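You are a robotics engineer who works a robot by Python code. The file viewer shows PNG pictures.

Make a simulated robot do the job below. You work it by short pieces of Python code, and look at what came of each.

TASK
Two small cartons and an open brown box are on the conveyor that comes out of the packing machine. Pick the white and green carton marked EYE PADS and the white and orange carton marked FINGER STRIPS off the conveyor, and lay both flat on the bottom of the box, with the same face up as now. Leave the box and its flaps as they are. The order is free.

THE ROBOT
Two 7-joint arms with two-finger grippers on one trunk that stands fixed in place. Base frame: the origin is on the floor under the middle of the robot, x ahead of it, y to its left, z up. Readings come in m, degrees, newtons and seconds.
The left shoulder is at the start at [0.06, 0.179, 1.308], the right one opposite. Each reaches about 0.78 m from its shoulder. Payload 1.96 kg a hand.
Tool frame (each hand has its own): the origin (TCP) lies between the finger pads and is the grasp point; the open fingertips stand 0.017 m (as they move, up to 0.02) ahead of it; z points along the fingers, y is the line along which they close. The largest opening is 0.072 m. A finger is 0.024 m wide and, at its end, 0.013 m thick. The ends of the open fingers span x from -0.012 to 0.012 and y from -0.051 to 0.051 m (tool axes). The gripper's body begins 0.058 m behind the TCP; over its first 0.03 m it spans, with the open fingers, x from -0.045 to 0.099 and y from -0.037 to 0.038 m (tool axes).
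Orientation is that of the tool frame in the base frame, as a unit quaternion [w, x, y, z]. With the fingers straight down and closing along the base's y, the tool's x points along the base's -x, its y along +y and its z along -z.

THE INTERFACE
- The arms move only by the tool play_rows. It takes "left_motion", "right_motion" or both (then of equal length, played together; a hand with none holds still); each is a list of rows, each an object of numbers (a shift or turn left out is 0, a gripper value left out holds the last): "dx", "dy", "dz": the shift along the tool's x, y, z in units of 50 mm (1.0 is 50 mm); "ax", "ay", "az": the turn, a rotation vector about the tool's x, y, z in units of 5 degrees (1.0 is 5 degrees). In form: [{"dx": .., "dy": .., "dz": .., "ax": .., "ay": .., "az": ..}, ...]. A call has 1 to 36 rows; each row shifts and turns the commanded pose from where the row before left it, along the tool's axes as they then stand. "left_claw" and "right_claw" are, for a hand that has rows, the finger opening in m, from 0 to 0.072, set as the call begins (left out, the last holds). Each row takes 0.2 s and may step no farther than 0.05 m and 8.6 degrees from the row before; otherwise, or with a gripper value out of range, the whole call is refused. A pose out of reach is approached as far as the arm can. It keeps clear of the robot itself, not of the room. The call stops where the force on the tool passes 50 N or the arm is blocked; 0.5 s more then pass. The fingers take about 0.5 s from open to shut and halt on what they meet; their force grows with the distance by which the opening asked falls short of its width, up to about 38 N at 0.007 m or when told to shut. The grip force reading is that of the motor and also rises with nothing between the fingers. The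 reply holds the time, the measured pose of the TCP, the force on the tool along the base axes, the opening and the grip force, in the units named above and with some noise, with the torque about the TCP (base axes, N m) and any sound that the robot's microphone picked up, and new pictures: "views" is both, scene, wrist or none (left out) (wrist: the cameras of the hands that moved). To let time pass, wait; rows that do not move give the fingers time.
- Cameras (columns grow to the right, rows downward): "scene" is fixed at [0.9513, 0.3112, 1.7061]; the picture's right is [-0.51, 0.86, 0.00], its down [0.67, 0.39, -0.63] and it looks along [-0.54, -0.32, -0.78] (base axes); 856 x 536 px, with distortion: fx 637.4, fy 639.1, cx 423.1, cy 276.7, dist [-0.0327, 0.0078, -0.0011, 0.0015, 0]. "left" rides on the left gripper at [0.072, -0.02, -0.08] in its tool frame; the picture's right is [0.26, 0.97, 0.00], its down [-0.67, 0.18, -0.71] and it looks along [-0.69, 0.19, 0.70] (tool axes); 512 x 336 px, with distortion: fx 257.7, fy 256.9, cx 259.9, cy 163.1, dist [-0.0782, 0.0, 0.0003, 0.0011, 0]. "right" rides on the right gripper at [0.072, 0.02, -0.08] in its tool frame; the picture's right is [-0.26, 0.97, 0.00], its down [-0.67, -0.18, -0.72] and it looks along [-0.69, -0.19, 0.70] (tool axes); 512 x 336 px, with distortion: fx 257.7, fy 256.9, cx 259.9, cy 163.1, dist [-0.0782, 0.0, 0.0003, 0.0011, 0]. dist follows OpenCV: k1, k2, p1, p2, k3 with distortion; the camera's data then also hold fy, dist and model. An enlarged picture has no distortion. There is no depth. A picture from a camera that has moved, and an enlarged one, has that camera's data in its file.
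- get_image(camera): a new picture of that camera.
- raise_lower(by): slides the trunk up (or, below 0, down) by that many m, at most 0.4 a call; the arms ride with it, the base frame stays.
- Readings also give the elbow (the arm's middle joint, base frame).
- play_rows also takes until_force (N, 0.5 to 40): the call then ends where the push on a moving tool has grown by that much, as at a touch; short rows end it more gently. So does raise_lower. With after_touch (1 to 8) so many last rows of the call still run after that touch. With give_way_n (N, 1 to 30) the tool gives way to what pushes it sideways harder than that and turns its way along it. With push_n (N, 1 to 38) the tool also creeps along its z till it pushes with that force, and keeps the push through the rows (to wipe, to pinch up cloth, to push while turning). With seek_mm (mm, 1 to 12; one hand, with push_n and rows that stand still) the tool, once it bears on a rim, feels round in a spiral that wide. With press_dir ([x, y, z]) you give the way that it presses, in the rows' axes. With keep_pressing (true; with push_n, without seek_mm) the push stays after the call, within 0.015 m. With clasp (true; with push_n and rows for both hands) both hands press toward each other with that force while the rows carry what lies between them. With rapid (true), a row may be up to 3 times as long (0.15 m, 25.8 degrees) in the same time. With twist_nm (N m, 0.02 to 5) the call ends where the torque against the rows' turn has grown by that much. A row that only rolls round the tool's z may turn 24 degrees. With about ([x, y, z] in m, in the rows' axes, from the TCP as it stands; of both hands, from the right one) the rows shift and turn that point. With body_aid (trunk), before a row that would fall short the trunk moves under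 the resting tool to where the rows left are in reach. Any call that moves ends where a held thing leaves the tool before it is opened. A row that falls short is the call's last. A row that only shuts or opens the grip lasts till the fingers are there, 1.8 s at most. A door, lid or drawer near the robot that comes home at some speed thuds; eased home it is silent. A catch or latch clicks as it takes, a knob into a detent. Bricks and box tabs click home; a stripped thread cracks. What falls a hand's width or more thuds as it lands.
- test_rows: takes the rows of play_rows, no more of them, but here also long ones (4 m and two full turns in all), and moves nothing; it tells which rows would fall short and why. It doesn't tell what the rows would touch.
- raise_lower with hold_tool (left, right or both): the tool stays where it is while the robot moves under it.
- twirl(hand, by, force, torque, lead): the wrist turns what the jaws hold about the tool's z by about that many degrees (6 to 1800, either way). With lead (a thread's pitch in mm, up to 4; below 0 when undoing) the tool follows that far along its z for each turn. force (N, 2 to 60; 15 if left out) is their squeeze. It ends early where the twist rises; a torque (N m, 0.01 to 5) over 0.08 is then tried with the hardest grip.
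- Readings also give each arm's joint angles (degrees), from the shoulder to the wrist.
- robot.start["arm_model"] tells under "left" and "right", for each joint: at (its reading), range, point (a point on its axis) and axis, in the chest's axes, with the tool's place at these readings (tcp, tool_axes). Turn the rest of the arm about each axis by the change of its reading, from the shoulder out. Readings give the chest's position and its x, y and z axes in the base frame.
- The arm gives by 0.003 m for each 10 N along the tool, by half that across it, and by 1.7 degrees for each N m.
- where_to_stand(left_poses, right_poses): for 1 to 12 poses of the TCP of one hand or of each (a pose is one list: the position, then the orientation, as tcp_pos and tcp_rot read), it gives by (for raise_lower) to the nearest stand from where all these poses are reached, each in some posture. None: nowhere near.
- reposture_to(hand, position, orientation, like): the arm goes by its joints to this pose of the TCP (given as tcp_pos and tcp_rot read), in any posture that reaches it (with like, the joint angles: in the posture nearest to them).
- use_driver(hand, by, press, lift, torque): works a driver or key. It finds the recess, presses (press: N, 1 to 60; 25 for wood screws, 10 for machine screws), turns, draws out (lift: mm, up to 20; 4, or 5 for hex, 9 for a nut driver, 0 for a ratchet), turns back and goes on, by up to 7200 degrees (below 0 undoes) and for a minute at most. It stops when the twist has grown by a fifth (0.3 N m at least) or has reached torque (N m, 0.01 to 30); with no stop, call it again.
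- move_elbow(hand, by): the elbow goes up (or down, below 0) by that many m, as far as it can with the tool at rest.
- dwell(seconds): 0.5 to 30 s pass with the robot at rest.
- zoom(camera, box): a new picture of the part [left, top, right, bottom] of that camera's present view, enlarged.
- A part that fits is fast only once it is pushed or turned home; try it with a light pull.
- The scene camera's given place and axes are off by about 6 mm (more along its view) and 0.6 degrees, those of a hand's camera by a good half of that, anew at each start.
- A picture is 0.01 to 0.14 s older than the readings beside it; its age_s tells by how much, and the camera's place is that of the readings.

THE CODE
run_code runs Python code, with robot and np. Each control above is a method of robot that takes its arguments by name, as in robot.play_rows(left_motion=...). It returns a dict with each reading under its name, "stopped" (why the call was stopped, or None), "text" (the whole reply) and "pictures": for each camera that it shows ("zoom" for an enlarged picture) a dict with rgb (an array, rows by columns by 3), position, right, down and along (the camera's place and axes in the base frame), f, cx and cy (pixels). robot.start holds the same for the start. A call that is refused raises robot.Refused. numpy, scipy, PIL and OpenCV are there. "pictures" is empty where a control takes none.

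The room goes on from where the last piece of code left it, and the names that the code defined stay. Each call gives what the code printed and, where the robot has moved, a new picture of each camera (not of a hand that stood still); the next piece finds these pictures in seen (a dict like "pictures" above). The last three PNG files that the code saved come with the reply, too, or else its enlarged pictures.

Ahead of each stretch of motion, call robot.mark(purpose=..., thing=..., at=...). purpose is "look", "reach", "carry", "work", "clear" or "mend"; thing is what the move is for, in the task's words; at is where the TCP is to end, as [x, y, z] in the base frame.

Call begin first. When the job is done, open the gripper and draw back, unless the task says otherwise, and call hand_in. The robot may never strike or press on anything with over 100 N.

Request:
begin()

```text
The code runs in /workdir/runs/start0.
time_s: 0.0
left_tcp_pos: [0.4205, 0.2883, 1.1524]
left_tcp_rot: [0.0, 0.0, 1.0, -0.001]
left_wrist_force: [0.4, 0.3, 0.4]
left_torque: [-0.01, 0.01, -0.02]
left_gripper_width: 0.0718
left_finger_force: 0.1
left_joint angles: [15.4, 22.5, -1.7, 113.9, 1.0, 43.5, -17.7]
left_elbow: [0.1913, 0.2155, 1.5433]
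right_tcp_pos: [0.331, -0.0808, 1.2348]
right_tcp_rot: [-0.001, 0.0, 1.0, 0.0]
right_wrist_force: [-0.2, -0.4, -0.6]
right_torque: [0.0, 0.03, 0.0]
right_gripper_width: 0.072
right_finger_force: 0.1
right_joint angles: [-0.5, -4.9, 18.8, 130.8, 1.9, 53.8, 18.0]
right_elbow: [0.0689, -0.1659, 1.5825]
trunk travel left (down, up): [-0.853, 0.137]
chest position: [0.0026, 0.0006, 1.3085]
chest axes: [[1.0, -0.0002, -0.0013], [0.0002, 1.0, -0.0005], [0.0013, 0.0005, 1.0]]
at 0 s; pictures: scene, right, left
```

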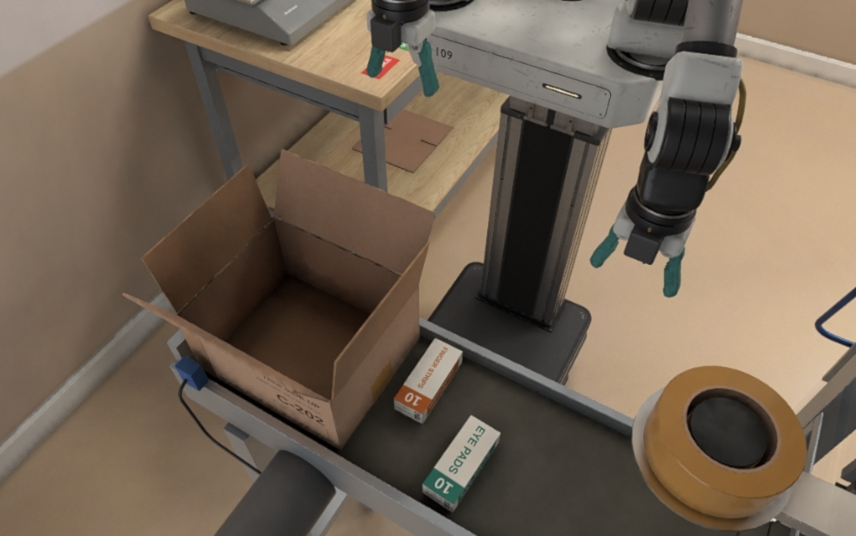

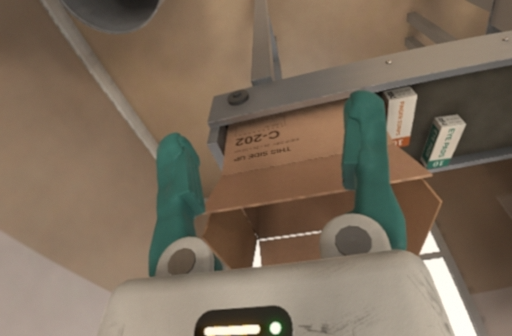

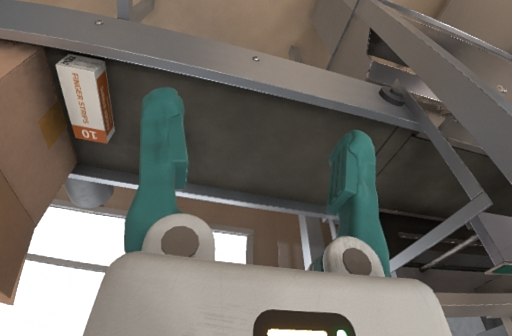

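```python
import numpy as np, cv2
from PIL import Image
S=robot.start
print(S.keys())
for k,p in S['pictures'].items():
    print(k,{a:(b if a!='rgb' else b.shape) for a,b in p.items()})
print(S['arm_model'])
z1=robot.zoom(camera='scene',box=[370,320,530,520])
z2=robot.zoom(camera='scene',box=[110,130,450,470])
print({a:(b if a!='rgb' else b.shape) for a,b in z1['pictures']['zoom'].items()})
print({a:(b if a!='rgb' else b.shape) for a,b in z2['pictures']['zoom'].items()})
```

```text
dict_keys(['stopped', 'text', 'time_s', 'left_tcp_pos', 'left_tcp_rot', 'left_wrist_force', 'left_torque', 'left_gripper_width', 'left_finger_force', 'left_joint angles', 'left_elbow', 'right_tcp_pos', 'right_tcp_rot', 'right_wrist_force', 'right_torque', 'right_gripper_width', 'right_finger_force', 'right_joint angles', 'right_elbow', 'trunk travel left (down, up)', 'chest position', 'chest axes', 'pictures', 'arm_model'])
scene {'position': array([0.9513, 0.3112, 1.7061]), 'right': array([-0.5057,  0.8627,  0.    ]), 'down': array([ 0.6692,  0.3923, -0.6311]), 'along': array([-0.5445, -0.3192, -0.7757]), 'f': 637.4, 'cx': 423.1, 'cy': 276.7, 'fy': 639.1, 'dist': array([-0.0327,  0.0078, -0.0011,  0.0015,  0.    ]), 'model': 'radial', 'age_s': 0.079, 'rgb': (536, 856, 3)}
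right {'position': array([ 0.2587, -0.0622,  1.3124]), 'right': array([ 0.2609,  0.9654, -0.0014]), 'down': array([ 0.6759, -0.1817,  0.7142]), 'along': array([ 0.6892, -0.1874, -0.6999]), 'f': 257.7, 'cx': 259.9, 'cy': 163.1, 'fy': 256.9, 'dist': array([-0.0782,  0.    ,  0.0003,  0.0011,  0.    ]), 'model': 'radial', 'age_s': 0.048, 'rgb': (336, 512, 3)}
left {'position': array([0.3488, 0.2688, 1.2315]), 'right': array([-0.2607,  0.9655, -0.0019]), 'down': array([0.675 , 0.1837, 0.7145]), 'along': array([ 0.6902,  0.185 , -0.6996]), 'f': 257.7, 'cx': 259.9, 'cy': 163.1, 'fy': 256.9, 'dist': array([-0.0782,  0.    ,  0.0003,  0.0011,  0.    ]), 'model': 'radial', 'age_s': 0.033, 'rgb': (336, 512, 3)}
{'left': {'at': [15.4, 22.54, -1.73, 113.92, 0.98, 43.53, -17.72], 'range': [[-129.0, 129.0], [-18.0, 155.0], [-147.0, 147.0], [2.0, 147.0], [-164.0, 164.0], [-115.0, 55.0], [-172.0, 172.0]], 'point': [[0.0584, 0.1779, -0.0994], [0.0583, 0.1779, 0.0006], [0.0881, 0.1861, 0.0754], [0.1882, 0.2147, 0.2368], [0.2781, 0.2428, 0.1882], [0.418, 0.2875, 0.0341], [0.4182, 0.2875, -0.0359]], 'axis': [[-0.0013, -0.0005, 1.0], [-0.2656, 0.9641, 0.0002], [-0.3683, -0.1013, -0.9242], [-0.2925, 0.9562, 0.0117], [-0.6574, -0.2099, 0.7237], [-0.3043, 0.9526, 0.0], [-0.0018, -0.0005, 1.0]], 'slides': [False, False, False, False, False, False, False], 'tcp': [0.4184, 0.2876, -0.1539], 'tool_axes': [[-1.0, 0.0002, -0.0018], [0.0002, 1.0, 0.0005], [0.0018, 0.0005, -1.0]]}, 'right': {'at': [-0.45, -4.87, 18.8, 130.78, 1.94, 53.84, 18.03], 'range': [[-129.0, 129.0], [-18.0, 155.0], [-147.0, 147.0], [2.0, 147.0], [-164.0, 164.0], [-115.0, 55.0], [-172.0, 172.0]], 'point': [[0.0584, -0.1792, -0.0996], [0.0583, -0.1792, 0.0004], [0.0513, -0.1793, 0.0811], [0.0675, -0.1682, 0.2721], [0.1635, -0.1357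, 0.2411], [0.3271, -0.0823, 0.1157], [0.3272, -0.0823, 0.0457]], 'axis': [[0.0013, 0.0005, -1.0], [-0.0079, 1.0, 0.0005], [-0.0862, -0.0012, 0.9963], [-0.3286, 0.9441, -0.0273], [0.7685, 0.2504, -0.5888], [-0.3098, 0.9508, 0.0], [0.0014, 0.0005, -1.0]], 'slides': [False, False, False, False, False, False, False], 'tcp': [0.3274, -0.0822, -0.0723], 'tool_axes': [[-1.0, -0.0002, -0.0014], [-0.0002, 1.0, 0.0005], [0.0014, 0.0005, -1.0]]}}
{'position': array([0.9513, 0.3112, 1.7061]), 'right': array([-0.5057,  0.8627,  0.    ]), 'down': array([ 0.6692,  0.3923, -0.6311]), 'along': array([-0.5445, -0.3192, -0.7757]), 'f': 1701.8, 'cx': 356.1, 'cy': -115.5, 'age_s': 0.079, 'rgb': (537, 856, 3)}
{'position': array([0.9513, 0.3112, 1.7061]), 'right': array([-0.5057,  0.8627,  0.    ]), 'down': array([ 0.6692,  0.3923, -0.6311]), 'along': array([-0.5445, -0.3192, -0.7757]), 'f': 997.0, 'cx': 655.1, 'cy': 230.8, 'age_s': 0.079, 'rgb': (537, 856, 3)}
at 0 s; pictures: 002_zoom.png, 003_zoom.png
```

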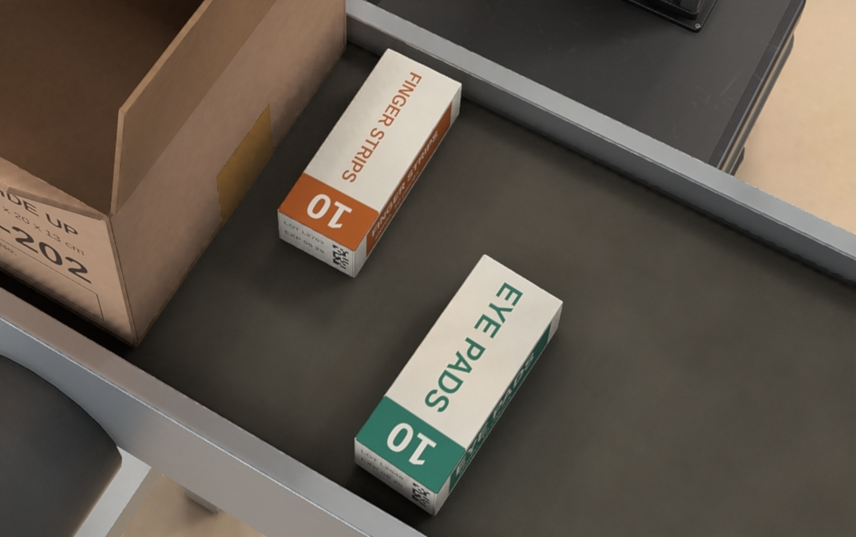

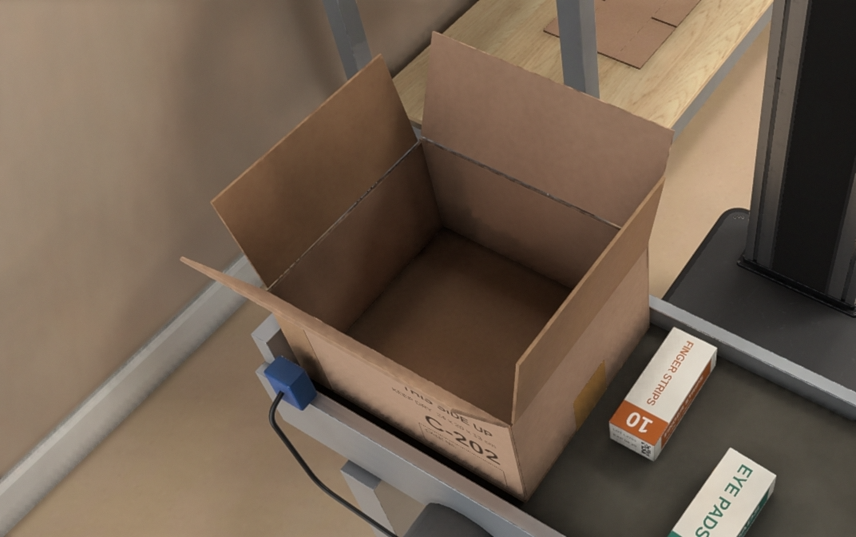

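```python
Z={}
Z['s1']=z1['pictures']['zoom'];Z['s2']=z2['pictures']['zoom']
Z['r1']=robot.zoom(camera='right',box=[360,70,490,185])['pictures']['zoom']
Z['r2']=robot.zoom(camera='right',box=[180,80,470,280])['pictures']['zoom']
Z['l1']=robot.zoom(camera='left',box=[0,30,170,190])['pictures']['zoom']
for k in ['r1','r2','l1']:
    print({a:(b if a!='rgb' else b.shape) for a,b in Z[k].items()})
```

```text
{'position': array([ 0.2587, -0.0622,  1.3124]), 'right': array([ 0.2609,  0.9654, -0.0014]), 'down': array([ 0.6759, -0.1817,  0.7142]), 'along': array([ 0.6892, -0.1874, -0.6999]), 'f': 682.0, 'cx': -210.2, 'cy': 270.2, 'age_s': 0.048, 'rgb': (333, 512, 3)}
{'position': array([ 0.2587, -0.0622,  1.3124]), 'right': array([ 0.2609,  0.9654, -0.0014]), 'down': array([ 0.6759, -0.1817,  0.7142]), 'along': array([ 0.6892, -0.1874, -0.6999]), 'f': 396.2, 'cx': 144.1, 'cy': 137.3, 'age_s': 0.048, 'rgb': (333, 512, 3)}
{'position': array([0.3488, 0.2688, 1.2315]), 'right': array([-0.2607,  0.9655, -0.0019]), 'down': array([0.675 , 0.1837, 0.7145]), 'along': array([ 0.6902,  0.185 , -0.6996]), 'f': 463.2, 'cx': 585.0, 'cy': 278.9, 'age_s': 0.033, 'rgb': (333, 512, 3)}
at 0 s; pictures: 004_zoom.png, 005_zoom.png, 006_zoom.png
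```

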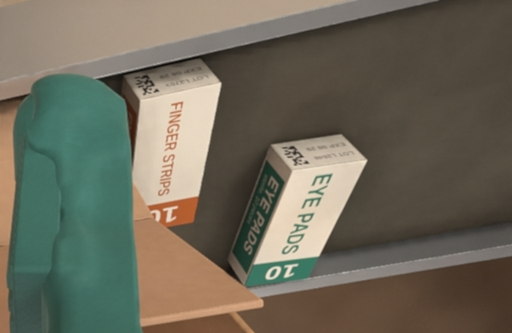

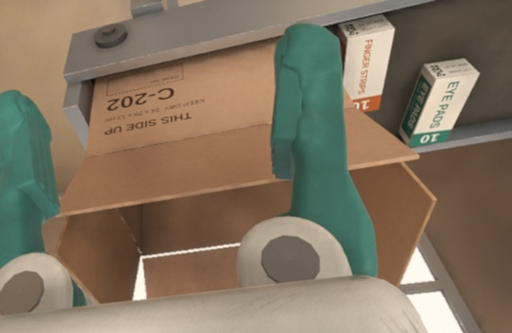

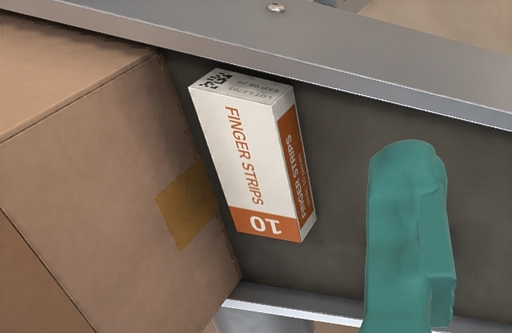

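```python
def ray(p,uv):
    u,v=uv
    if 'dist' in p:
        K=np.array([[p['f'],0,p['cx']],[0,p['fy'],p['cy']],[0,0,1]])
        x,y=cv2.undistortPoints(np.array([[[u,v]]],float),K,np.array(p['dist'])).ravel()
    else:
        x=(u-p['cx'])/p['f'];y=(v-p['cy'])/p['f']
    d=x*p['right']+y*p['down']+p['along']
    return np.array(p['position']),d/np.linalg.norm(d)
def proj(p,X):
    X=np.atleast_2d(X)-p['position']
    c=np.stack([X@p['right'],X@p['down'],X@p['along']],1)
    if 'dist' in p:
        K=np.array([[p['f'],0,p['cx']],[0,p['fy'],p['cy']],[0,0,1]])
        return cv2.projectPoints(c,np.zeros(3),np.zeros(3),K,np.array(p['dist']))[0].reshape(-1,2)
    return np.stack([p['cx']+p['f']*c[:,0]/c[:,2],p['cy']+p['f']*c[:,1]/c[:,2]],1)
def tri(obs):
    A=np.zeros((3,3));b=np.zeros(3);R=[]
    for p,uv in obs:
        o,d=ray(p,uv);M=np.eye(3)-np.outer(d,d);A+=M;b+=M@o;R.append((o,M))
    X=np.linalg.solve(A,b)
    return X,[round(float(np.linalg.norm(M@(X-o))),4) for o,M in R]
def onz(p,uv,z):
    o,d=ray(p,uv);return o+d*(z-o[2])/d[2]
np.set_printoptions(precision=4,suppress=True)
O={'FA':dict(s1=(388,48),l1=(189,87),r1=(139,98)),
'FB':dict(s1=(462,84),l1=(273,105),r1=(221,83)),
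'FC':dict(s1=(356,251),l1=(302,242),r1=(195,222)),
'FD':dict(s1=(278,210),l1=(236,230)),
'FCb':dict(s1=(354,278),l1=(316,220)),
'FBb':dict(s1=(459,113),l1=(293,86),r1=(201,58)),
'FAb':dict(l1=(215,68),r1=(123,75)),
'EA':dict(s1=(485,254),r1=(291,170)),
'EB':dict(s1=(563,301),r1=(367,160)),
'EC':dict(s1=(437,492),r1=(308,277)),
'ED':dict(s1=(355,438),r1=(246,287)),
'boxFarLeftBot':dict(s1=(135,346),l1=(242,278)),
'boxNearLeftBot':dict(s1=(346,45),l1=(160,50)),
'nearflapL':dict(s2=(672,131),r2=(418,157)),
'nearflapR':dict(s2=(433,33),r2=(60,215)),
'leftflapNear':dict(s2=(666,176),r2=(436,198)),
}
for k,o in O.items(): print(k,*tri([(Z[c],uv) for c,uv in o.items()]))
```

```text
FA [0.5174 0.0768 0.965 ] [0.0007, 0.0011, 0.0013]
FB [0.5176 0.1207 0.9651] [0.0009, 0.0008, 0.0002]
FC [0.6266 0.1215 0.9667] [0.0007, 0.0009, 0.001]
FD [0.6271 0.0772 0.9674] [0.0002, 0.0002]
FCb [0.628  0.1209 0.94  ] [0.0005, 0.0005]
FBb [0.5178 0.1207 0.9375] [0.001, 0.0006, 0.0007]
FAb [0.5175 0.077  0.938 ] [0.0008, 0.0008]
EA [0.5959 0.1743 0.9648] [0.0002, 0.0002]
EB [0.599  0.2173 0.9656] [0.0004, 0.0004]
EC [0.7068 0.2096 0.965 ] [0.0008, 0.0008]
ED [0.7048 0.167  0.9665] [0.0007, 0.0007]
boxFarLeftBot [0.712  0.05   0.9435] [0.0004, 0.0004]
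boxNearLeftBot [0.5135 0.0488 0.9409] [0.0009, 0.0009]
nearflapL [0.4718 0.0471 1.156 ] [0.0016, 0.0016]
nearflapR [ 0.4748 -0.1844  1.156 ] [0.002, 0.002]
leftflapNear [0.5167 0.0668 1.1577] [0.0008, 0.0008]
at 0 s; pictures: none, as the robot has not moved
```

```python
Z['a1']=robot.zoom(camera='scene',box=[570,150,750,310])['pictures']['zoom']
Z['a2']=robot.zoom(camera='scene',box=[600,20,780,200])['pictures']['zoom']
Z['a3']=robot.zoom(camera='scene',box=[340,0,480,110])['pictures']['zoom']
for n,uv in dict(FL=(512,426),NR=(420,140),FR=(268,290),NL=(648,248)).items():
    print(n,onz(Z['s2'],uv,1.068),onz(Z['s2'],uv,1.072))
for n,uv in dict(Lfar=(517,364),Rnear=(380,54),Rfar=(211,202),FarR=(181,259),FarL=(453,410)).items():
    print(n,onz(Z['s2'],uv,1.15),onz(Z['s2'],uv,1.16))
print(onz(Z['s2'],(444,229),0.942))
```

```text
FL [0.7094 0.0513 1.068 ] [0.7109 0.053  1.072 ]
NR [ 0.5193 -0.1849  1.068 ] [ 0.522  -0.1818  1.072 ]
FR [ 0.7093 -0.1838  1.068 ] [ 0.7108 -0.1807  1.072 ]
NL [0.5219 0.0528 1.068 ] [0.5246 0.0544 1.072 ]
Lfar [0.7023 0.0614 1.15  ] [0.7068 0.0659 1.16  ]
Rnear [ 0.5126 -0.2139  1.15  ] [ 0.5205 -0.2045  1.16  ]
Rfar [ 0.7027 -0.2136  1.15  ] [ 0.7072 -0.2041  1.16  ]
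FarR [ 0.7515 -0.1922  1.15  ] [ 0.7551 -0.1831  1.16  ]
FarL [0.7501 0.0463 1.15  ] [0.7537 0.051  1.16  ]
[ 0.5186 -0.1846  0.942 ]
at 0 s; pictures: 007_zoom.png, 008_zoom.png, 009_zoom.png
```

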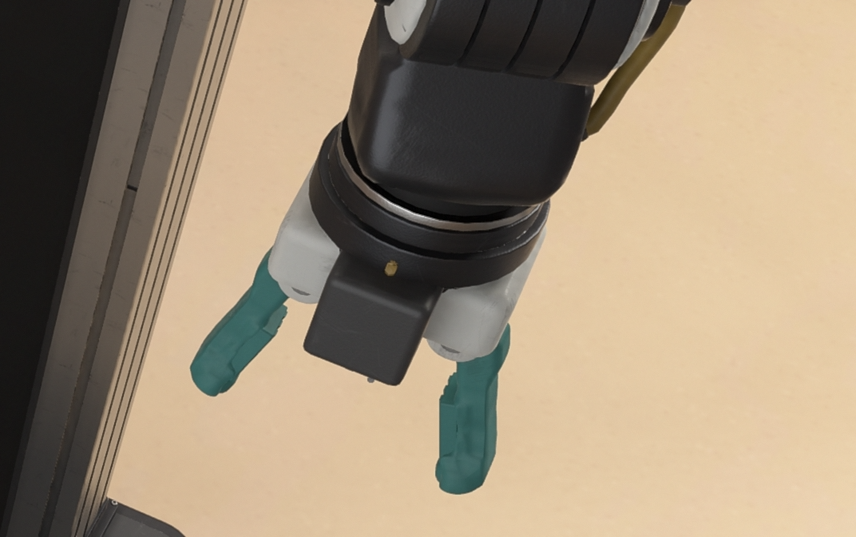

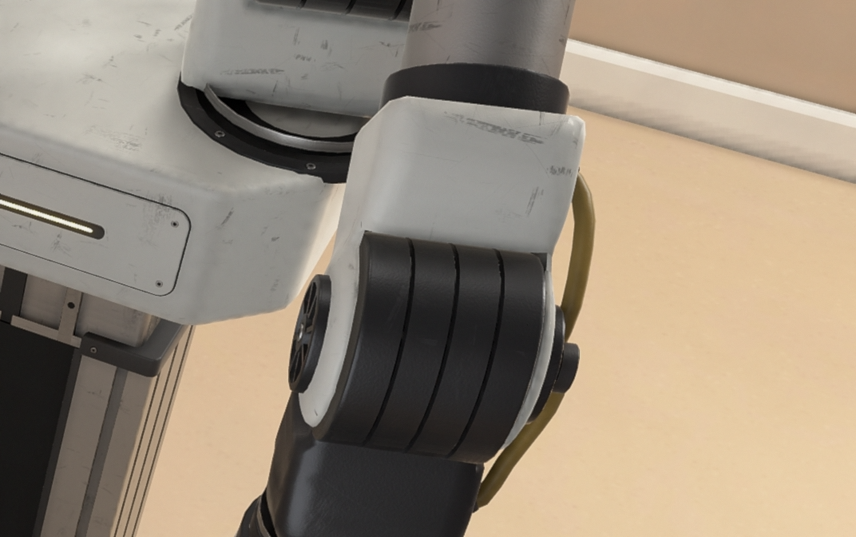

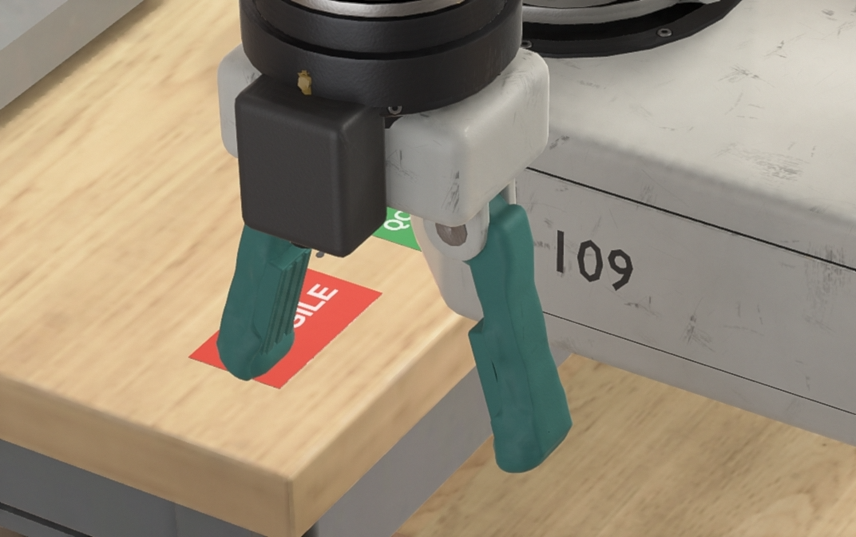

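```python
from scipy.spatial.transform import Rotation as Rot
AM=S['arm_model']
def fk(q,hand='left',chest=np.array([0.0026,0.0006,1.3085]),CA=np.eye(3)):
    m=AM[hand];R=np.eye(3);t=np.zeros(3);Ts=[]
    for i in range(7):
        a=np.array(m['axis'][i]);a=a/np.linalg.norm(a);p=np.array(m['point'][i])
        r=Rot.from_rotvec(a*np.radians(q[i]-m['at'][i])).as_matrix()
        t=t+R@(p-r@p);R=R@r;Ts.append((CA@R,CA@t+chest))
    R,t=Ts[-1]
    return R@np.array(m['tcp'])+t,R@np.array(m['tool_axes']).T,Ts
m=AM['left']
p0,R0,Ts0=fk(S['left_joint angles']);print(p0,R0)
def q2R(q): return Rot.from_quat([q[1],q[2],q[3],q[0]]).as_matrix()
def R2q(R):
    x=Rot.from_matrix(R).as_quat();return [float(x[3]),float(x[0]),float(x[1]),float(x[2])]
def onplane(p,uv,X0,n):
    o,d=ray(p,uv);return o+d*((X0-o)@n)/(d@n)
def cyl(c,ax,r,a,b,n=24,k=5):
    ax=ax/np.linalg.norm(ax);u=np.cross(ax,[0.3,0.5,0.8]);u/=np.linalg.norm(u);v=np.cross(ax,u)
    return np.array([c+ax*s+r*(np.cos(t)*u+np.sin(t)*v) for s in np.linspace(a,b,k) for t in np.linspace(0,2*np.pi,n,endpoint=False)])
def boxpts(c,R,lo,hi,step=0.01):
    g=[np.linspace(lo[i],hi[i],max(2,int(round((hi[i]-lo[i])/step))+1)) for i in range(3)]
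    P=[(x,y,z) for x in g[0] for y in g[1] for z in g[2] if (x in(lo[0],hi[0]))+(y in(lo[1],hi[1]))+(z in(lo[2],hi[2]))>=2]
    return c+np.array(P)@R.T
W=np.array(m['point'][5]);a5=np.array(m['axis'][4]);a6=np.array(m['axis'][5]);a7=np.array(m['axis'][6])
Rf=np.stack([np.cross(a6,a5),a6,a5],1);Rw=np.stack([np.cross(a6,a7),a6,a7],1)
Rt=np.array(m['tool_axes']).T;T0=np.array(m['tcp'])
G={ 'tube':(4,cyl(W,a5,0.028,0.09,0.22,k=14)),
    'bracket':(4,boxpts(W,Rf,[-0.03,-0.034,0],[0.03,0.034,0.08])),
    'wrist':(5,cyl(W,a6,0.034,-0.034,0.034)),
    'boss':(5,cyl(W,a6,0.02,-0.042,0.042,k=2)),
    'w2':(5,boxpts(W,Rw,[-0.03,-0.036,-0.07],[0.03,0.036,-0.03])),
    'flange':(6,cyl(T0,Rt[:,2],0.039,-0.112,-0.09,k=3)),
    'body':(6,boxpts(T0,Rt,[-0.025,-0.044,-0.09],[0.025,0.044,-0.062])),
    'motor':(6,boxpts(T0,Rt,[-0.047,-0.017,-0.095],[-0.02,0.017,-0.058])),
    'cam':(6,boxpts(T0,Rt,[0.03,-0.04,-0.115],[0.1,0.005,-0.058])),
}
def overlay(p,sets,name):
    im=p['rgb'].copy();cols=[(255,0,0),(0,255,0),(0,0,255),(255,255,0),(255,0,255),(0,255,255),(255,128,0),(128,0,255),(255,255,255)]
    for i,P in enumerate(sets):
        for u,v in proj(p,P):
            if abs(u)<5000 and abs(v)<5000: cv2.circle(im,(int(round(u)),int(round(v))),1,cols[i%9],-1)
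    Image.fromarray(im).save(name)
off=np.array(S['left_tcp_pos'])-p0
sets=[P@Ts0[j][0].T+Ts0[j][1]+off for j,P in G.values()]
overlay(Z['a1'],sets+[np.array([S['left_tcp_pos']])],'o1.png');overlay(Z['a2'],sets,'o2.png')
Z['lf']=robot.zoom(camera='left',box=[110,70,410,290])['pictures']['zoom']
Image.fromarray(Z['lf']['rgb']).resize((1024,666),Image.LANCZOS).save('o3.png')
```

```text
[0.4214 0.2881 1.1549] [[-1.      0.0001  0.0034]
 [ 0.0001  1.      0.0005]
 [-0.0034  0.0005 -1.    ]]
at 0 s; pictures: o1.png, o2.png, o3.png
```

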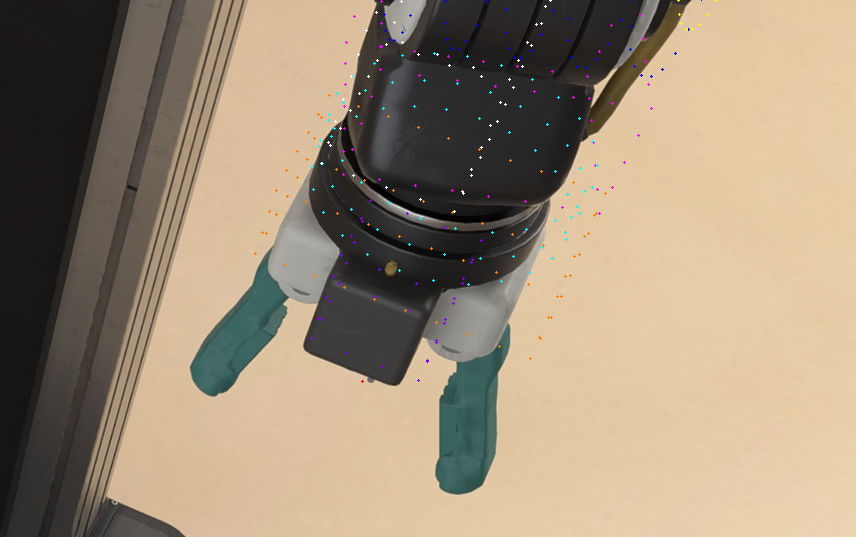

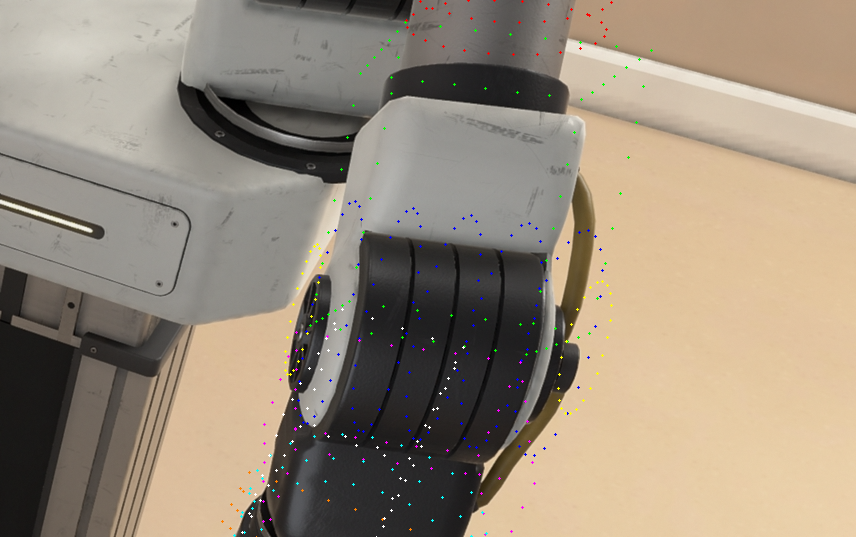

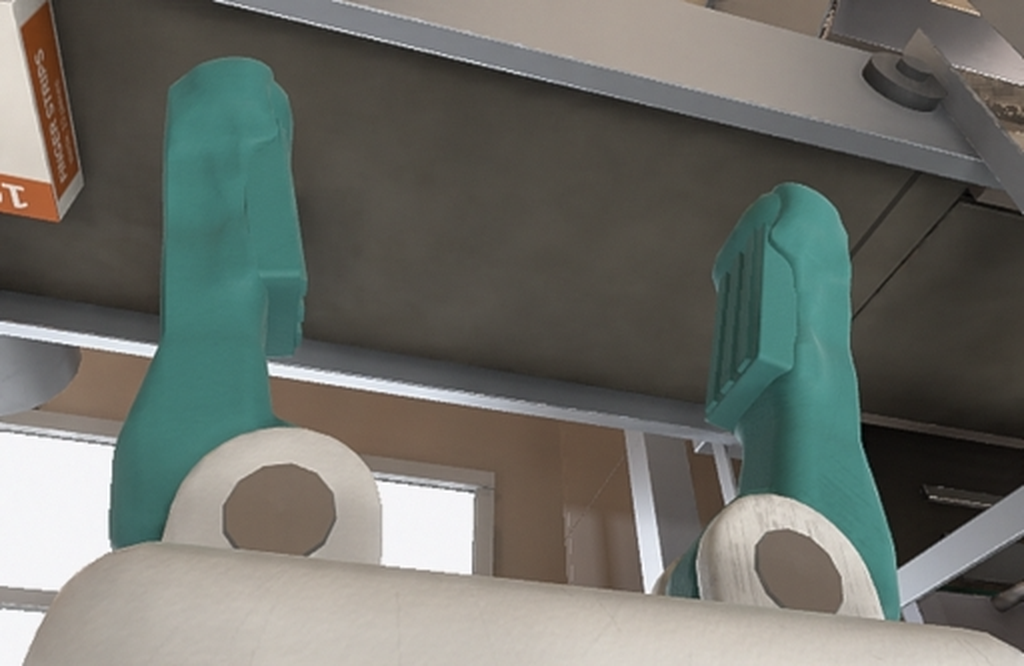

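```python
P0=np.array(S['left_tcp_pos']);RL=q2R(S['left_tcp_rot'])
def intool(uv,x): return RL.T@(onplane(Z['lf'],np.array(uv)/2,P0+RL[:,0]*x,RL[:,0])-P0)
for n,uv,x in [('pivL',(279,510),0.013),('pivR',(797,572),0.013),('padtopL',(305,272),0.009),('padtipL',(270,115),0.009),('padtopR',(757,355),0.009),('padtipR',(770,225),0.009),('tipL',(235,58),0.008),('tipR',(790,184),0.008)]:
    print(n,intool(uv,x))
Z['t']=robot.zoom(camera='scene',box=[560,300,856,536])['pictures']['zoom']
Z['b']=robot.zoom(camera='scene',box=[230,350,350,450])['pictures']['zoom']
print(robot.where_to_stand(left_poses=[[0.572,0.099,0.96,0,0,1,0]])['text'])
print(robot.where_to_stand(left_poses=[[0.652,0.192,0.96,0,0,1,0]])['text'])
print(robot.where_to_stand(left_poses=[[0.62,-0.03,0.96,0,0,1,0]])['text'])
print(robot.where_to_stand(right_poses=[[0.62,-0.1,0.96,0,0,1,0]])['text'])
```

```text
pivL [ 0.013  -0.0234 -0.0506]
pivR [ 0.013   0.0234 -0.0505]
padtopL [ 0.009  -0.0268 -0.0205]
padtipL [ 0.009  -0.0368  0.007 ]
padtopR [ 0.009   0.0291 -0.0207]
padtipR [0.009  0.0383 0.0067]
tipL [ 0.008  -0.0447  0.0203]
tipR [0.008  0.0464 0.0208]
by: -0.1
by: None
by: None
by: None
at 0 s; pictures: scene, 011_zoom.png, 012_zoom.png
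```

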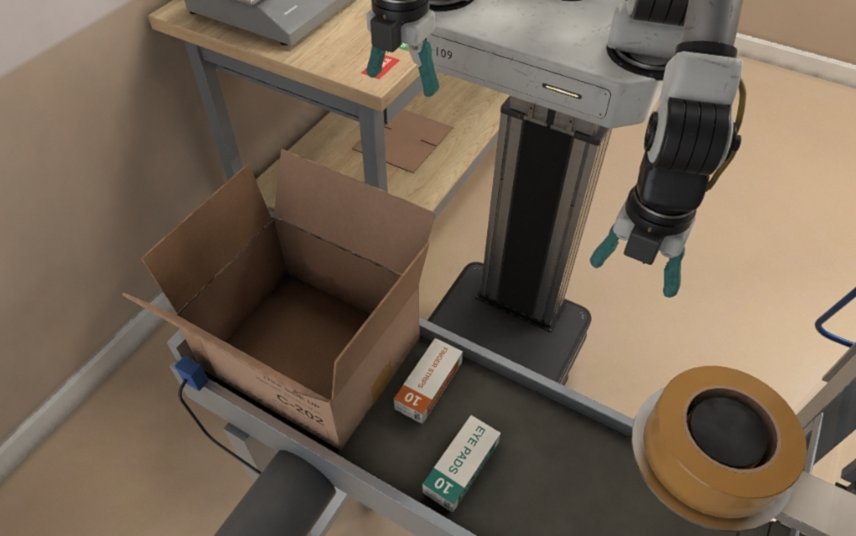

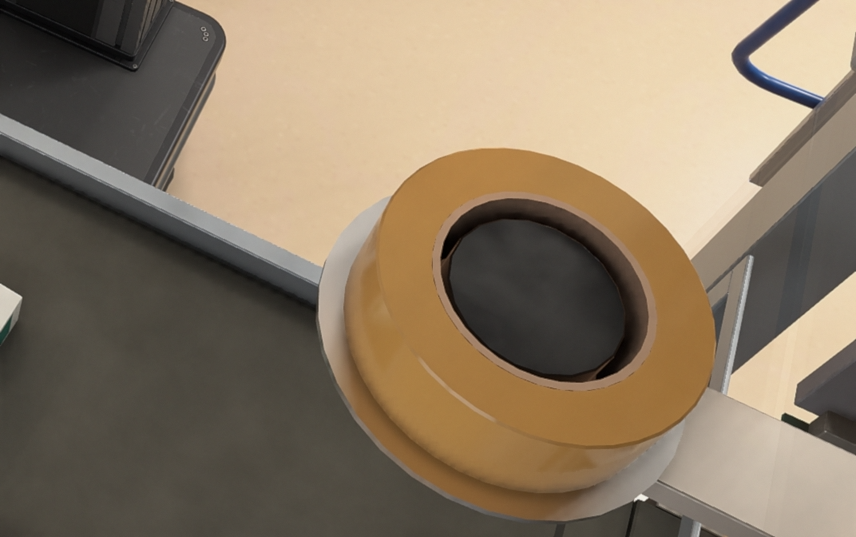

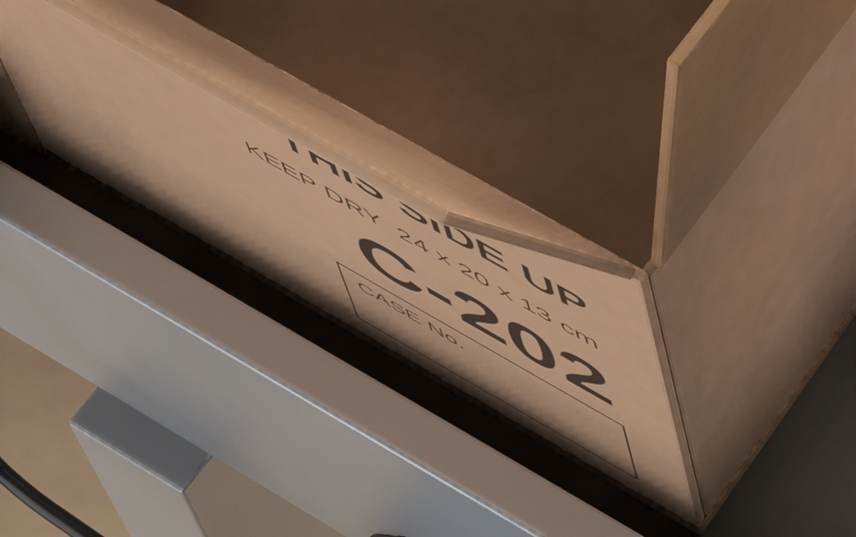

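```python
Rdown=np.diag([-1.,1,-1])
def Rtool(yaw=0,pitch=0,roll=0):
    # pitch>0: fingers point ahead (hand leans to the robot); roll>0: hand leans to +y
    return (Rot.from_euler('z',yaw,degrees=True)*Rot.from_euler('x',-roll,degrees=True)*Rot.from_euler('y',-pitch,degrees=True)).as_matrix()@Rdown
def row(p0,R0,p1,R1):
    d=R0.T@(np.array(p1)-p0)/0.05;a=np.degrees(Rot.from_matrix(R0.T@R1).as_rotvec())/5
    return dict(zip(['dx','dy','dz','ax','ay','az'],[float(x) for x in list(d)+list(a)]))
print(Rtool(0,20,10))
for p,R in [([0.66,0.192,0.96],Rtool(-4,20)),([0.655,-0.02,0.963],Rtool(-15,20)),([0.64,-0.09,0.963],Rtool(-20,20)),([0.65,-0.03,1.21],Rtool(-15,25))]:
    r=robot.test_rows(left_motion=[row(P0,RL,p,R)]);print(r['text']);print({k:v for k,v in r.items() if k not in('text','pictures')})
# rails
for n,o in {'railnear_top_inner':[(Z['s1'],(600,150))]}.items(): print(onz(*o[0],0.955))
Z['l2']=robot.zoom(camera='left',box=[0,0,300,220])['pictures']['zoom']
```

```text
[[-0.9397  0.      0.342 ]
 [-0.0594  0.9848 -0.1632]
 [-0.3368 -0.1736 -0.9254]]
every row is in reach
{'stopped': None, 'every row is in reach': ''}
every row is in reach
{'stopped': None, 'every row is in reach': ''}
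left hand would fall short: row 1 (row 1: the arm is stretched; short by 0.016 m and 1.0 degrees; the last pose is in reach with the trunk moved by -0.05 m; with body_aid the robot looks for a place from which the rows are in reach)
{'stopped': None, 'left hand would fall short': 'row 1 (row 1: the arm is stretched; short by 0.016 m and 1.0 degrees; the last pose is in reach with the trunk moved by -0.05 m; with body_aid the robot looks for a place from which the rows are in reach)'}
every row is in reach
{'stopped': None, 'every row is in reach': ''}
[0.5109 0.1958 0.955 ]
at 0 s; pictures: scene, 022_zoom.png
```

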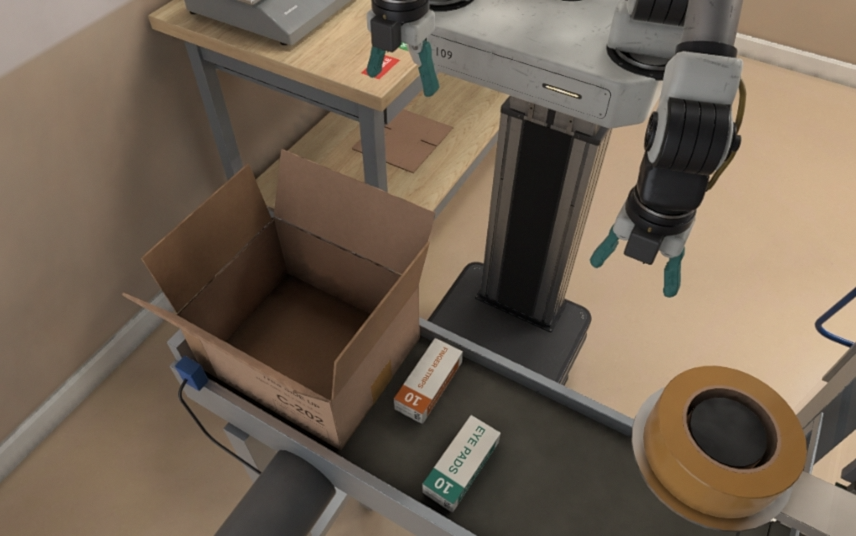

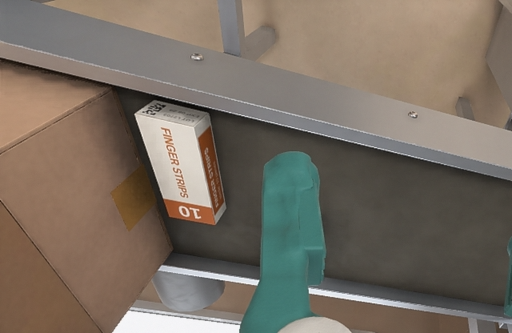

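```python
import time
def panel(a,b,c,d,step=0.007):
    a,b,c,d=map(np.array,(a,b,c,d))
    n=int(np.linalg.norm(b-a)/step)+2;k=int(np.linalg.norm(d-a)/step)+2
    s,t=np.meshgrid(np.linspace(0,1,n),np.linspace(0,1,k));s=s.reshape(-1,1);t=t.reshape(-1,1)
    return (a*(1-s)+b*s)*(1-t)+(d*(1-s)+c*s)*t
def mkbox(x0=0.517,x1=0.710,y0=-0.185,y1=0.049,zf=0.942,zr=1.069,step=0.007):
    P=[panel((x0,y0,zf),(x0,y1,zf),(x0,y1,zr),(x0,y0,zr),step),panel((x1,y0,zf),(x1,y1,zf),(x1,y1,zr),(x1,y0,zr),step),
       panel((x0,y0,zf),(x1,y0,zf),(x1,y0,zr),(x0,y0,zr),step),panel((x0,y1,zf),(x1,y1,zf),(x1,y1,zr),(x0,y1,zr),step),
       panel((x0,y0,zr),(x0,y1,zr),(x0-0.043,y1,zr+0.088),(x0-0.043,y0,zr+0.088),step),
       panel((x1,y0,zr),(x1,y1,zr),(x1+0.043,y1,zr+0.088),(x1+0.043,y0,zr+0.088),step),
       panel((x0,y0,zr),(x1,y0,zr),(x1,y0-0.02,zr+0.093),(x0,y0-0.02,zr+0.093),step),
       panel((x0,y1,zr),(x1,y1,zr),(x1,y1+0.018,zr+0.093),(x0,y1+0.018,zr+0.093),step)]
    return np.vstack(P)
BP=mkbox()
def sdbox(P,c,R,lo,hi,r=0.003):
    lo=np.array(lo);hi=np.array(hi);q=np.abs((P-c)@R-(lo+hi)/2)-(hi-lo)/2+r
    return (np.linalg.norm(np.maximum(q,0),axis=1)+np.minimum(q.max(1),0)).min()-r
def sdcyl(P,c,ax,r,a,b):
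    D=P-c;s=D@ax;rr=np.sqrt(np.maximum((D*D).sum(1)-s*s,0))
    q=np.stack([rr-r,np.abs(s-(a+b)/2)-(b-a)/2],1)
    return (np.linalg.norm(np.maximum(q,0),axis=1)+np.minimum(q.max(1),0)).min()
L1=np.linalg.norm(np.array(m['point'][3])-m['point'][1]);L2=np.linalg.norm(np.array(m['point'][5])-m['point'][3])
un=lambda v:v/np.linalg.norm(v)
def arm(p,R,h=1.309,sw=0):
    Sh=np.array([0.061,0.1785,h]);Wp=p-0.188*R[:,2];d=np.linalg.norm(Wp-Sh);u=(Wp-Sh)/d
    up=un(np.array([0,0,1.])-u*u[2]);side=np.cross(up,u)
    n=up*np.cos(np.radians(sw))+side*np.sin(np.radians(sw))
    al=np.arccos(np.clip((d*d+L2*L2-L1*L1)/(2*d*L2),-1,1))
    E=Wp+L2*(-u*np.cos(al)+n*np.sin(al));b=al+np.radians(6.4)
    f=-u*np.cos(b)+n*np.sin(b)
    j6=np.degrees(np.arccos(np.clip(-f@R[:,2],-1,1)));ax=un(np.cross(-f,R[:,2]))
    j7=np.degrees(np.arctan2(-R[:,2]@np.cross(ax,R[:,1]),ax@R[:,1]))
    return dict(W=Wp,E=E,f=f,ax=ax,j6=j6,j7=j7,d=d)
Rc=Rot.from_euler('z',-15,degrees=True).as_matrix()
CAM=[([0.066,-0.015,-0.108],[0.106,0.015,-0.064]),([0.03,-0.015,-0.115],[0.08,0.015,-0.09])]
def clear(p,R,h=1.309,sw=0,op=0.056,P=None,carton=None):
    P=BP if P is None else P
    p=np.array(p,float);A=arm(p,R,h,sw);Wp=A['W'];f=A['f'];ax=A['ax'];z=R[:,2]
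    Rf=np.stack([np.cross(ax,f),ax,f],1);Rw=np.stack([np.cross(ax,z),ax,z],1)
    o=max(op/2+0.015,0.037)
    c=dict(tube=sdcyl(P,Wp,f,0.025,0.06,0.22),brk=sdbox(P,Wp,Rf,[-0.026,-0.03,0],[0.026,0.03,0.068],0.006),
      wrist=sdcyl(P,Wp,ax,0.03,-0.036,0.036),w2=sdbox(P,Wp,Rw,[-0.027,-0.032,0.02],[0.027,0.032,0.075],0.006),
      flange=sdcyl(P,p,z,0.034,-0.118,-0.085),body=sdbox(P,p,R,[-0.022,-0.038,-0.088],[0.022,0.038,-0.056]),
      motor=sdbox(P,p,R,[-0.046,-0.016,-0.095],[-0.02,0.016,-0.056]),fing=sdbox(P,p,R,[-0.012,-o,-0.056],[0.012,o,0.02]),
      cam=min(sdbox(P,p,R@Rc,lo,hi,0.008) for lo,hi in CAM))
    if carton is not None: c['carton']=sdbox(P,carton[0],carton[1],[-0.055,-0.022,-0.014],[0.055,0.022,0.014],0.0)
    return {k:round(float(v-0.0015),4) for k,v in c.items()},A
print(L1,L2,arm(P0,RL))
for p,R in [([0.655,-0.02,0.963],Rtool(-15,20)),([0.64,-0.09,0.963],Rtool(-20,20))]:
    c,A=clear(p,R);print(c,A['d'],A['j6'],A['j7'])
for pit in(0,15,25,35):
  for rol in(4,8,12):
    c,A=clear([0.58,0.102,0.962],Rtool(0,pit,rol),h=1.29);k=min(c,key=c.get);print(pit,rol,k,c[k],c['wrist'],c['flange'],round(A['d'],3),round(A['j6']),round(A['j7']))
```

```text
0.2720637609090928 0.3149526472344692 {'W': array([0.4205, 0.2887, 1.3404]), 'E': array([0.1912, 0.2184, 1.5445]), 'f': array([-0.6545, -0.2006,  0.729 ]), 'ax': array([-0.295 ,  0.9555, -0.0019]), 'j6': np.float64(43.23112391975079), 'j7': np.float64(-17.15531268536688), 'd': np.float64(0.37731278441170363)}
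{'tube': 0.0068, 'brk': 0.0153, 'wrist': 0.0185, 'w2': 0.0195, 'flange': 0.0233, 'body': 0.0186, 'motor': 0.0277, 'fing': 0.019, 'cam': 0.0032} 0.5870739622460825 46.89166602573861 4.883259921516946
{'tube': 0.0025, 'brk': 0.0199, 'wrist': 0.0435, 'w2': 0.0444, 'flange': 0.0514, 'body': 0.0558, 'motor': 0.0422, 'fing': 0.0385, 'cam': -0.0102} 0.598635676615082 47.27844385396529 6.810749104551909
0 4 fing 0.0074 0.0098 0.0229 0.541 47 3
0 8 fing 0.0067 0.024 0.0297 0.54 47 -2
0 12 fing 0.006 0.0349 0.0361 0.54 47 -7
15 4 fing 0.0074 0.0097 0.0233 0.497 21 4
15 8 fing 0.0064 0.023 0.0293 0.496 21 -8
15 12 fing 0.006 0.0304 0.0353 0.495 22 -19
25 4 fing 0.0074 0.0085 0.023 0.472 5 9
25 8 fing 0.0062 0.021 0.0285 0.47 6 -36
25 12 fing 0.0058 0.0297 0.0342 0.47 9 -58
35 4 fing 0.0074 0.0217 0.0225 0.451 11 179
35 8 fing 0.0066 0.0297 0.0275 0.45 12 -159
35 12 fing 0.006 0.0399 0.0325 0.45 14 -142
at 0 s; pictures: none, as the robot has not moved
```

```python
from scipy.optimize import minimize
BPc=mkbox(step=0.012)
def Rz(a): return Rot.from_euler('z',a,degrees=True).as_matrix()
FL=Rz(180)
def cpts(c,Rk): return boxpts(c,Rk,[-0.055,-0.022,-0.014],[0.055,0.022,0.014],0.011)
CP0=cpts(np.zeros(3),np.eye(3))
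def place(v,flip):
    x,y,yaw,pit,rol,s,h,sw=v
    R=Rtool(yaw,pit,rol)@(FL if flip else np.eye(3));p=np.array([x,y,0.964])
    Rk=Rz(yaw);c=np.array([x,y,0.956])-Rk[:,0]*s
    cl,A=clear(p,R,h,sw,P=BPc)
    C=CP0@Rk.T+c
    cl['c1']=C[:,0].min()-0.5185;cl['c2']=0.7085-C[:,0].max();cl['c3']=0.0475-C[:,1].max();cl['c4']=C[:,1].min()+0.1835
    return cl,A,p,R,c,Rk,C
t=time.time()
res={}
for flip in(0,1):
  for yaw in([-90,-60,-30,-15,0,15,30,60,90] if not flip else [-45,-30,-15,0]):
    for y in(-0.01,-0.04,-0.08):
      best=None
      for pit in(0,8,16,24):
        for x in np.arange(0.56,0.68,0.01):
          R=Rtool(yaw,pit,3);p=np.array([x,y,0.964])
          hs=[h for h in np.arange(1.2,1.36,0.01) if (lambda A:A['j6']<53 and A['d']<0.58)(arm(p,R,h))]
          if not hs: continue
          cl,A,*_=place([x,y,yaw,pit,3,0,hs[-1],0],flip)
          for k in('c1','c2','c3','c4'):cl.pop(k)
          k=min(cl,key=cl.get)
          if best is None or cl[k]>best[0]:best=(cl[k],k,round(x,3),pit,round(hs[-1],2),round(A['j6']),round(A['j7']))
      print(flip,yaw,y,best)
print(time.time()-t)
```

```text
0 -90 -0.01 (-0.0117, 'cam', np.float64(0.56), 8, np.float64(1.36), 52, -79)
0 -90 -0.04 (-0.0129, 'cam', np.float64(0.56), 16, np.float64(1.36), 51, -84)
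0 -90 -0.08 (-0.0059, 'cam', np.float64(0.56), 24, np.float64(1.34), 52, -89)
0 -60 -0.01 (-0.0125, 'cam', np.float64(0.57), 8, np.float64(1.36), 46, -49)
0 -60 -0.04 (-0.0102, 'cam', np.float64(0.57), 8, np.float64(1.36), 49, -45)
0 -60 -0.08 (0.0102, 'tube', np.float64(0.63), 24, np.float64(1.24), 50, -53)
0 -30 -0.01 (-0.0029, 'wrist', np.float64(0.64), 16, np.float64(1.29), 46, -19)
0 -30 -0.04 (0.011, 'brk', np.float64(0.66), 24, np.float64(1.26), 39, -19)
0 -30 -0.08 (0.001, 'cam', np.float64(0.65), 24, np.float64(1.25), 41, -13)
0 -15 -0.01 (0.005, 'brk', np.float64(0.66), 16, np.float64(1.21), 53, 1)
0 -15 -0.04 (0.01, 'tube', np.float64(0.67), 24, np.float64(1.24), 41, 4)
0 -15 -0.08 (-0.0007, 'tube', np.float64(0.66), 24, np.float64(1.2), 44, 10)
0 0 -0.01 (0.0119, 'fing', np.float64(0.66), 16, np.float64(1.21), 52, 20)
0 0 -0.04 (0.0058, 'cam', np.float64(0.66), 24, np.float64(1.27), 38, 29)
0 0 -0.08 (-0.002, 'cam', np.float64(0.65), 24, np.float64(1.24), 42, 34)
0 15 -0.01 (0.0128, 'fing', np.float64(0.66), 24, np.float64(1.28), 40, 49)
0 15 -0.04 (0.0047, 'cam', np.float64(0.65), 24, np.float64(1.27), 42, 52)
0 15 -0.08 (-0.0044, 'cam', np.float64(0.64), 24, np.float64(1.23), 47, 55)
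0 30 -0.01 (0.0143, 'fing', np.float64(0.64), 16, np.float64(1.26), 52, 59)
0 30 -0.04 (0.0025, 'tube', np.float64(0.64), 24, np.float64(1.26), 49, 71)
0 30 -0.08 (-0.0068, 'tube', np.float64(0.62), 24, np.float64(1.25), 51, 75)
0 60 -0.01 (0.0174, 'motor', np.float64(0.59), 8, np.float64(1.34), 52, 88)
0 60 -0.04 (0.0096, 'body', np.float64(0.58), 8, np.float64(1.31), 53, 91)
0 60 -0.08 None
0 90 -0.01 (0.0115, 'motor', np.float64(0.58), 0, np.float64(1.35), 51, 111)
0 90 -0.04 (0.006, 'fing', np.float64(0.57), 0, np.float64(1.35), 53, 115)
0 90 -0.08 None
1 -45 -0.01 (0.004, 'motor', np.float64(0.57), 8, np.float64(1.36), 41, 147)
1 -45 -0.04 (0.0236, 'motor', np.float64(0.59), 8, np.float64(1.32), 51, 151)
1 -45 -0.08 (0.0177, 'tube', np.float64(0.6), 16, np.float64(1.32), 44, 150)
1 -30 -0.01 (0.0061, 'body', np.float64(0.6), 8, np.float64(1.34), 49, 164)
1 -30 -0.04 (0.0174, 'motor', np.float64(0.6), 16, np.float64(1.36), 35, 164)
1 -30 -0.08 (0.0142, 'brk', np.float64(0.6), 16, np.float64(1.33), 40, 170)
1 -15 -0.01 (0.0093, 'fing', np.float64(0.6), 8, np.float64(1.35), 47, -178)
1 -15 -0.04 (0.0139, 'cam', np.float64(0.61), 16, np.float64(1.36), 37, -175)
1 -15 -0.08 (0.014, 'motor', np.float64(0.59), 8, np.float64(1.29), 52, -170)
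1 0 -0.01 (0.0119, 'fing', np.float64(0.59), 8, np.float64(1.36), 42, -160)
1 0 -0.04 (0.0154, 'cam', np.float64(0.6), 8, np.float64(1.32), 49, -157)
1 0 -0.08 (0.0133, 'motor', np.float64(0.59), 8, np.float64(1.29), 52, -153)
4.451929807662964
at 0 s; pictures: none, as the robot has not moved
```

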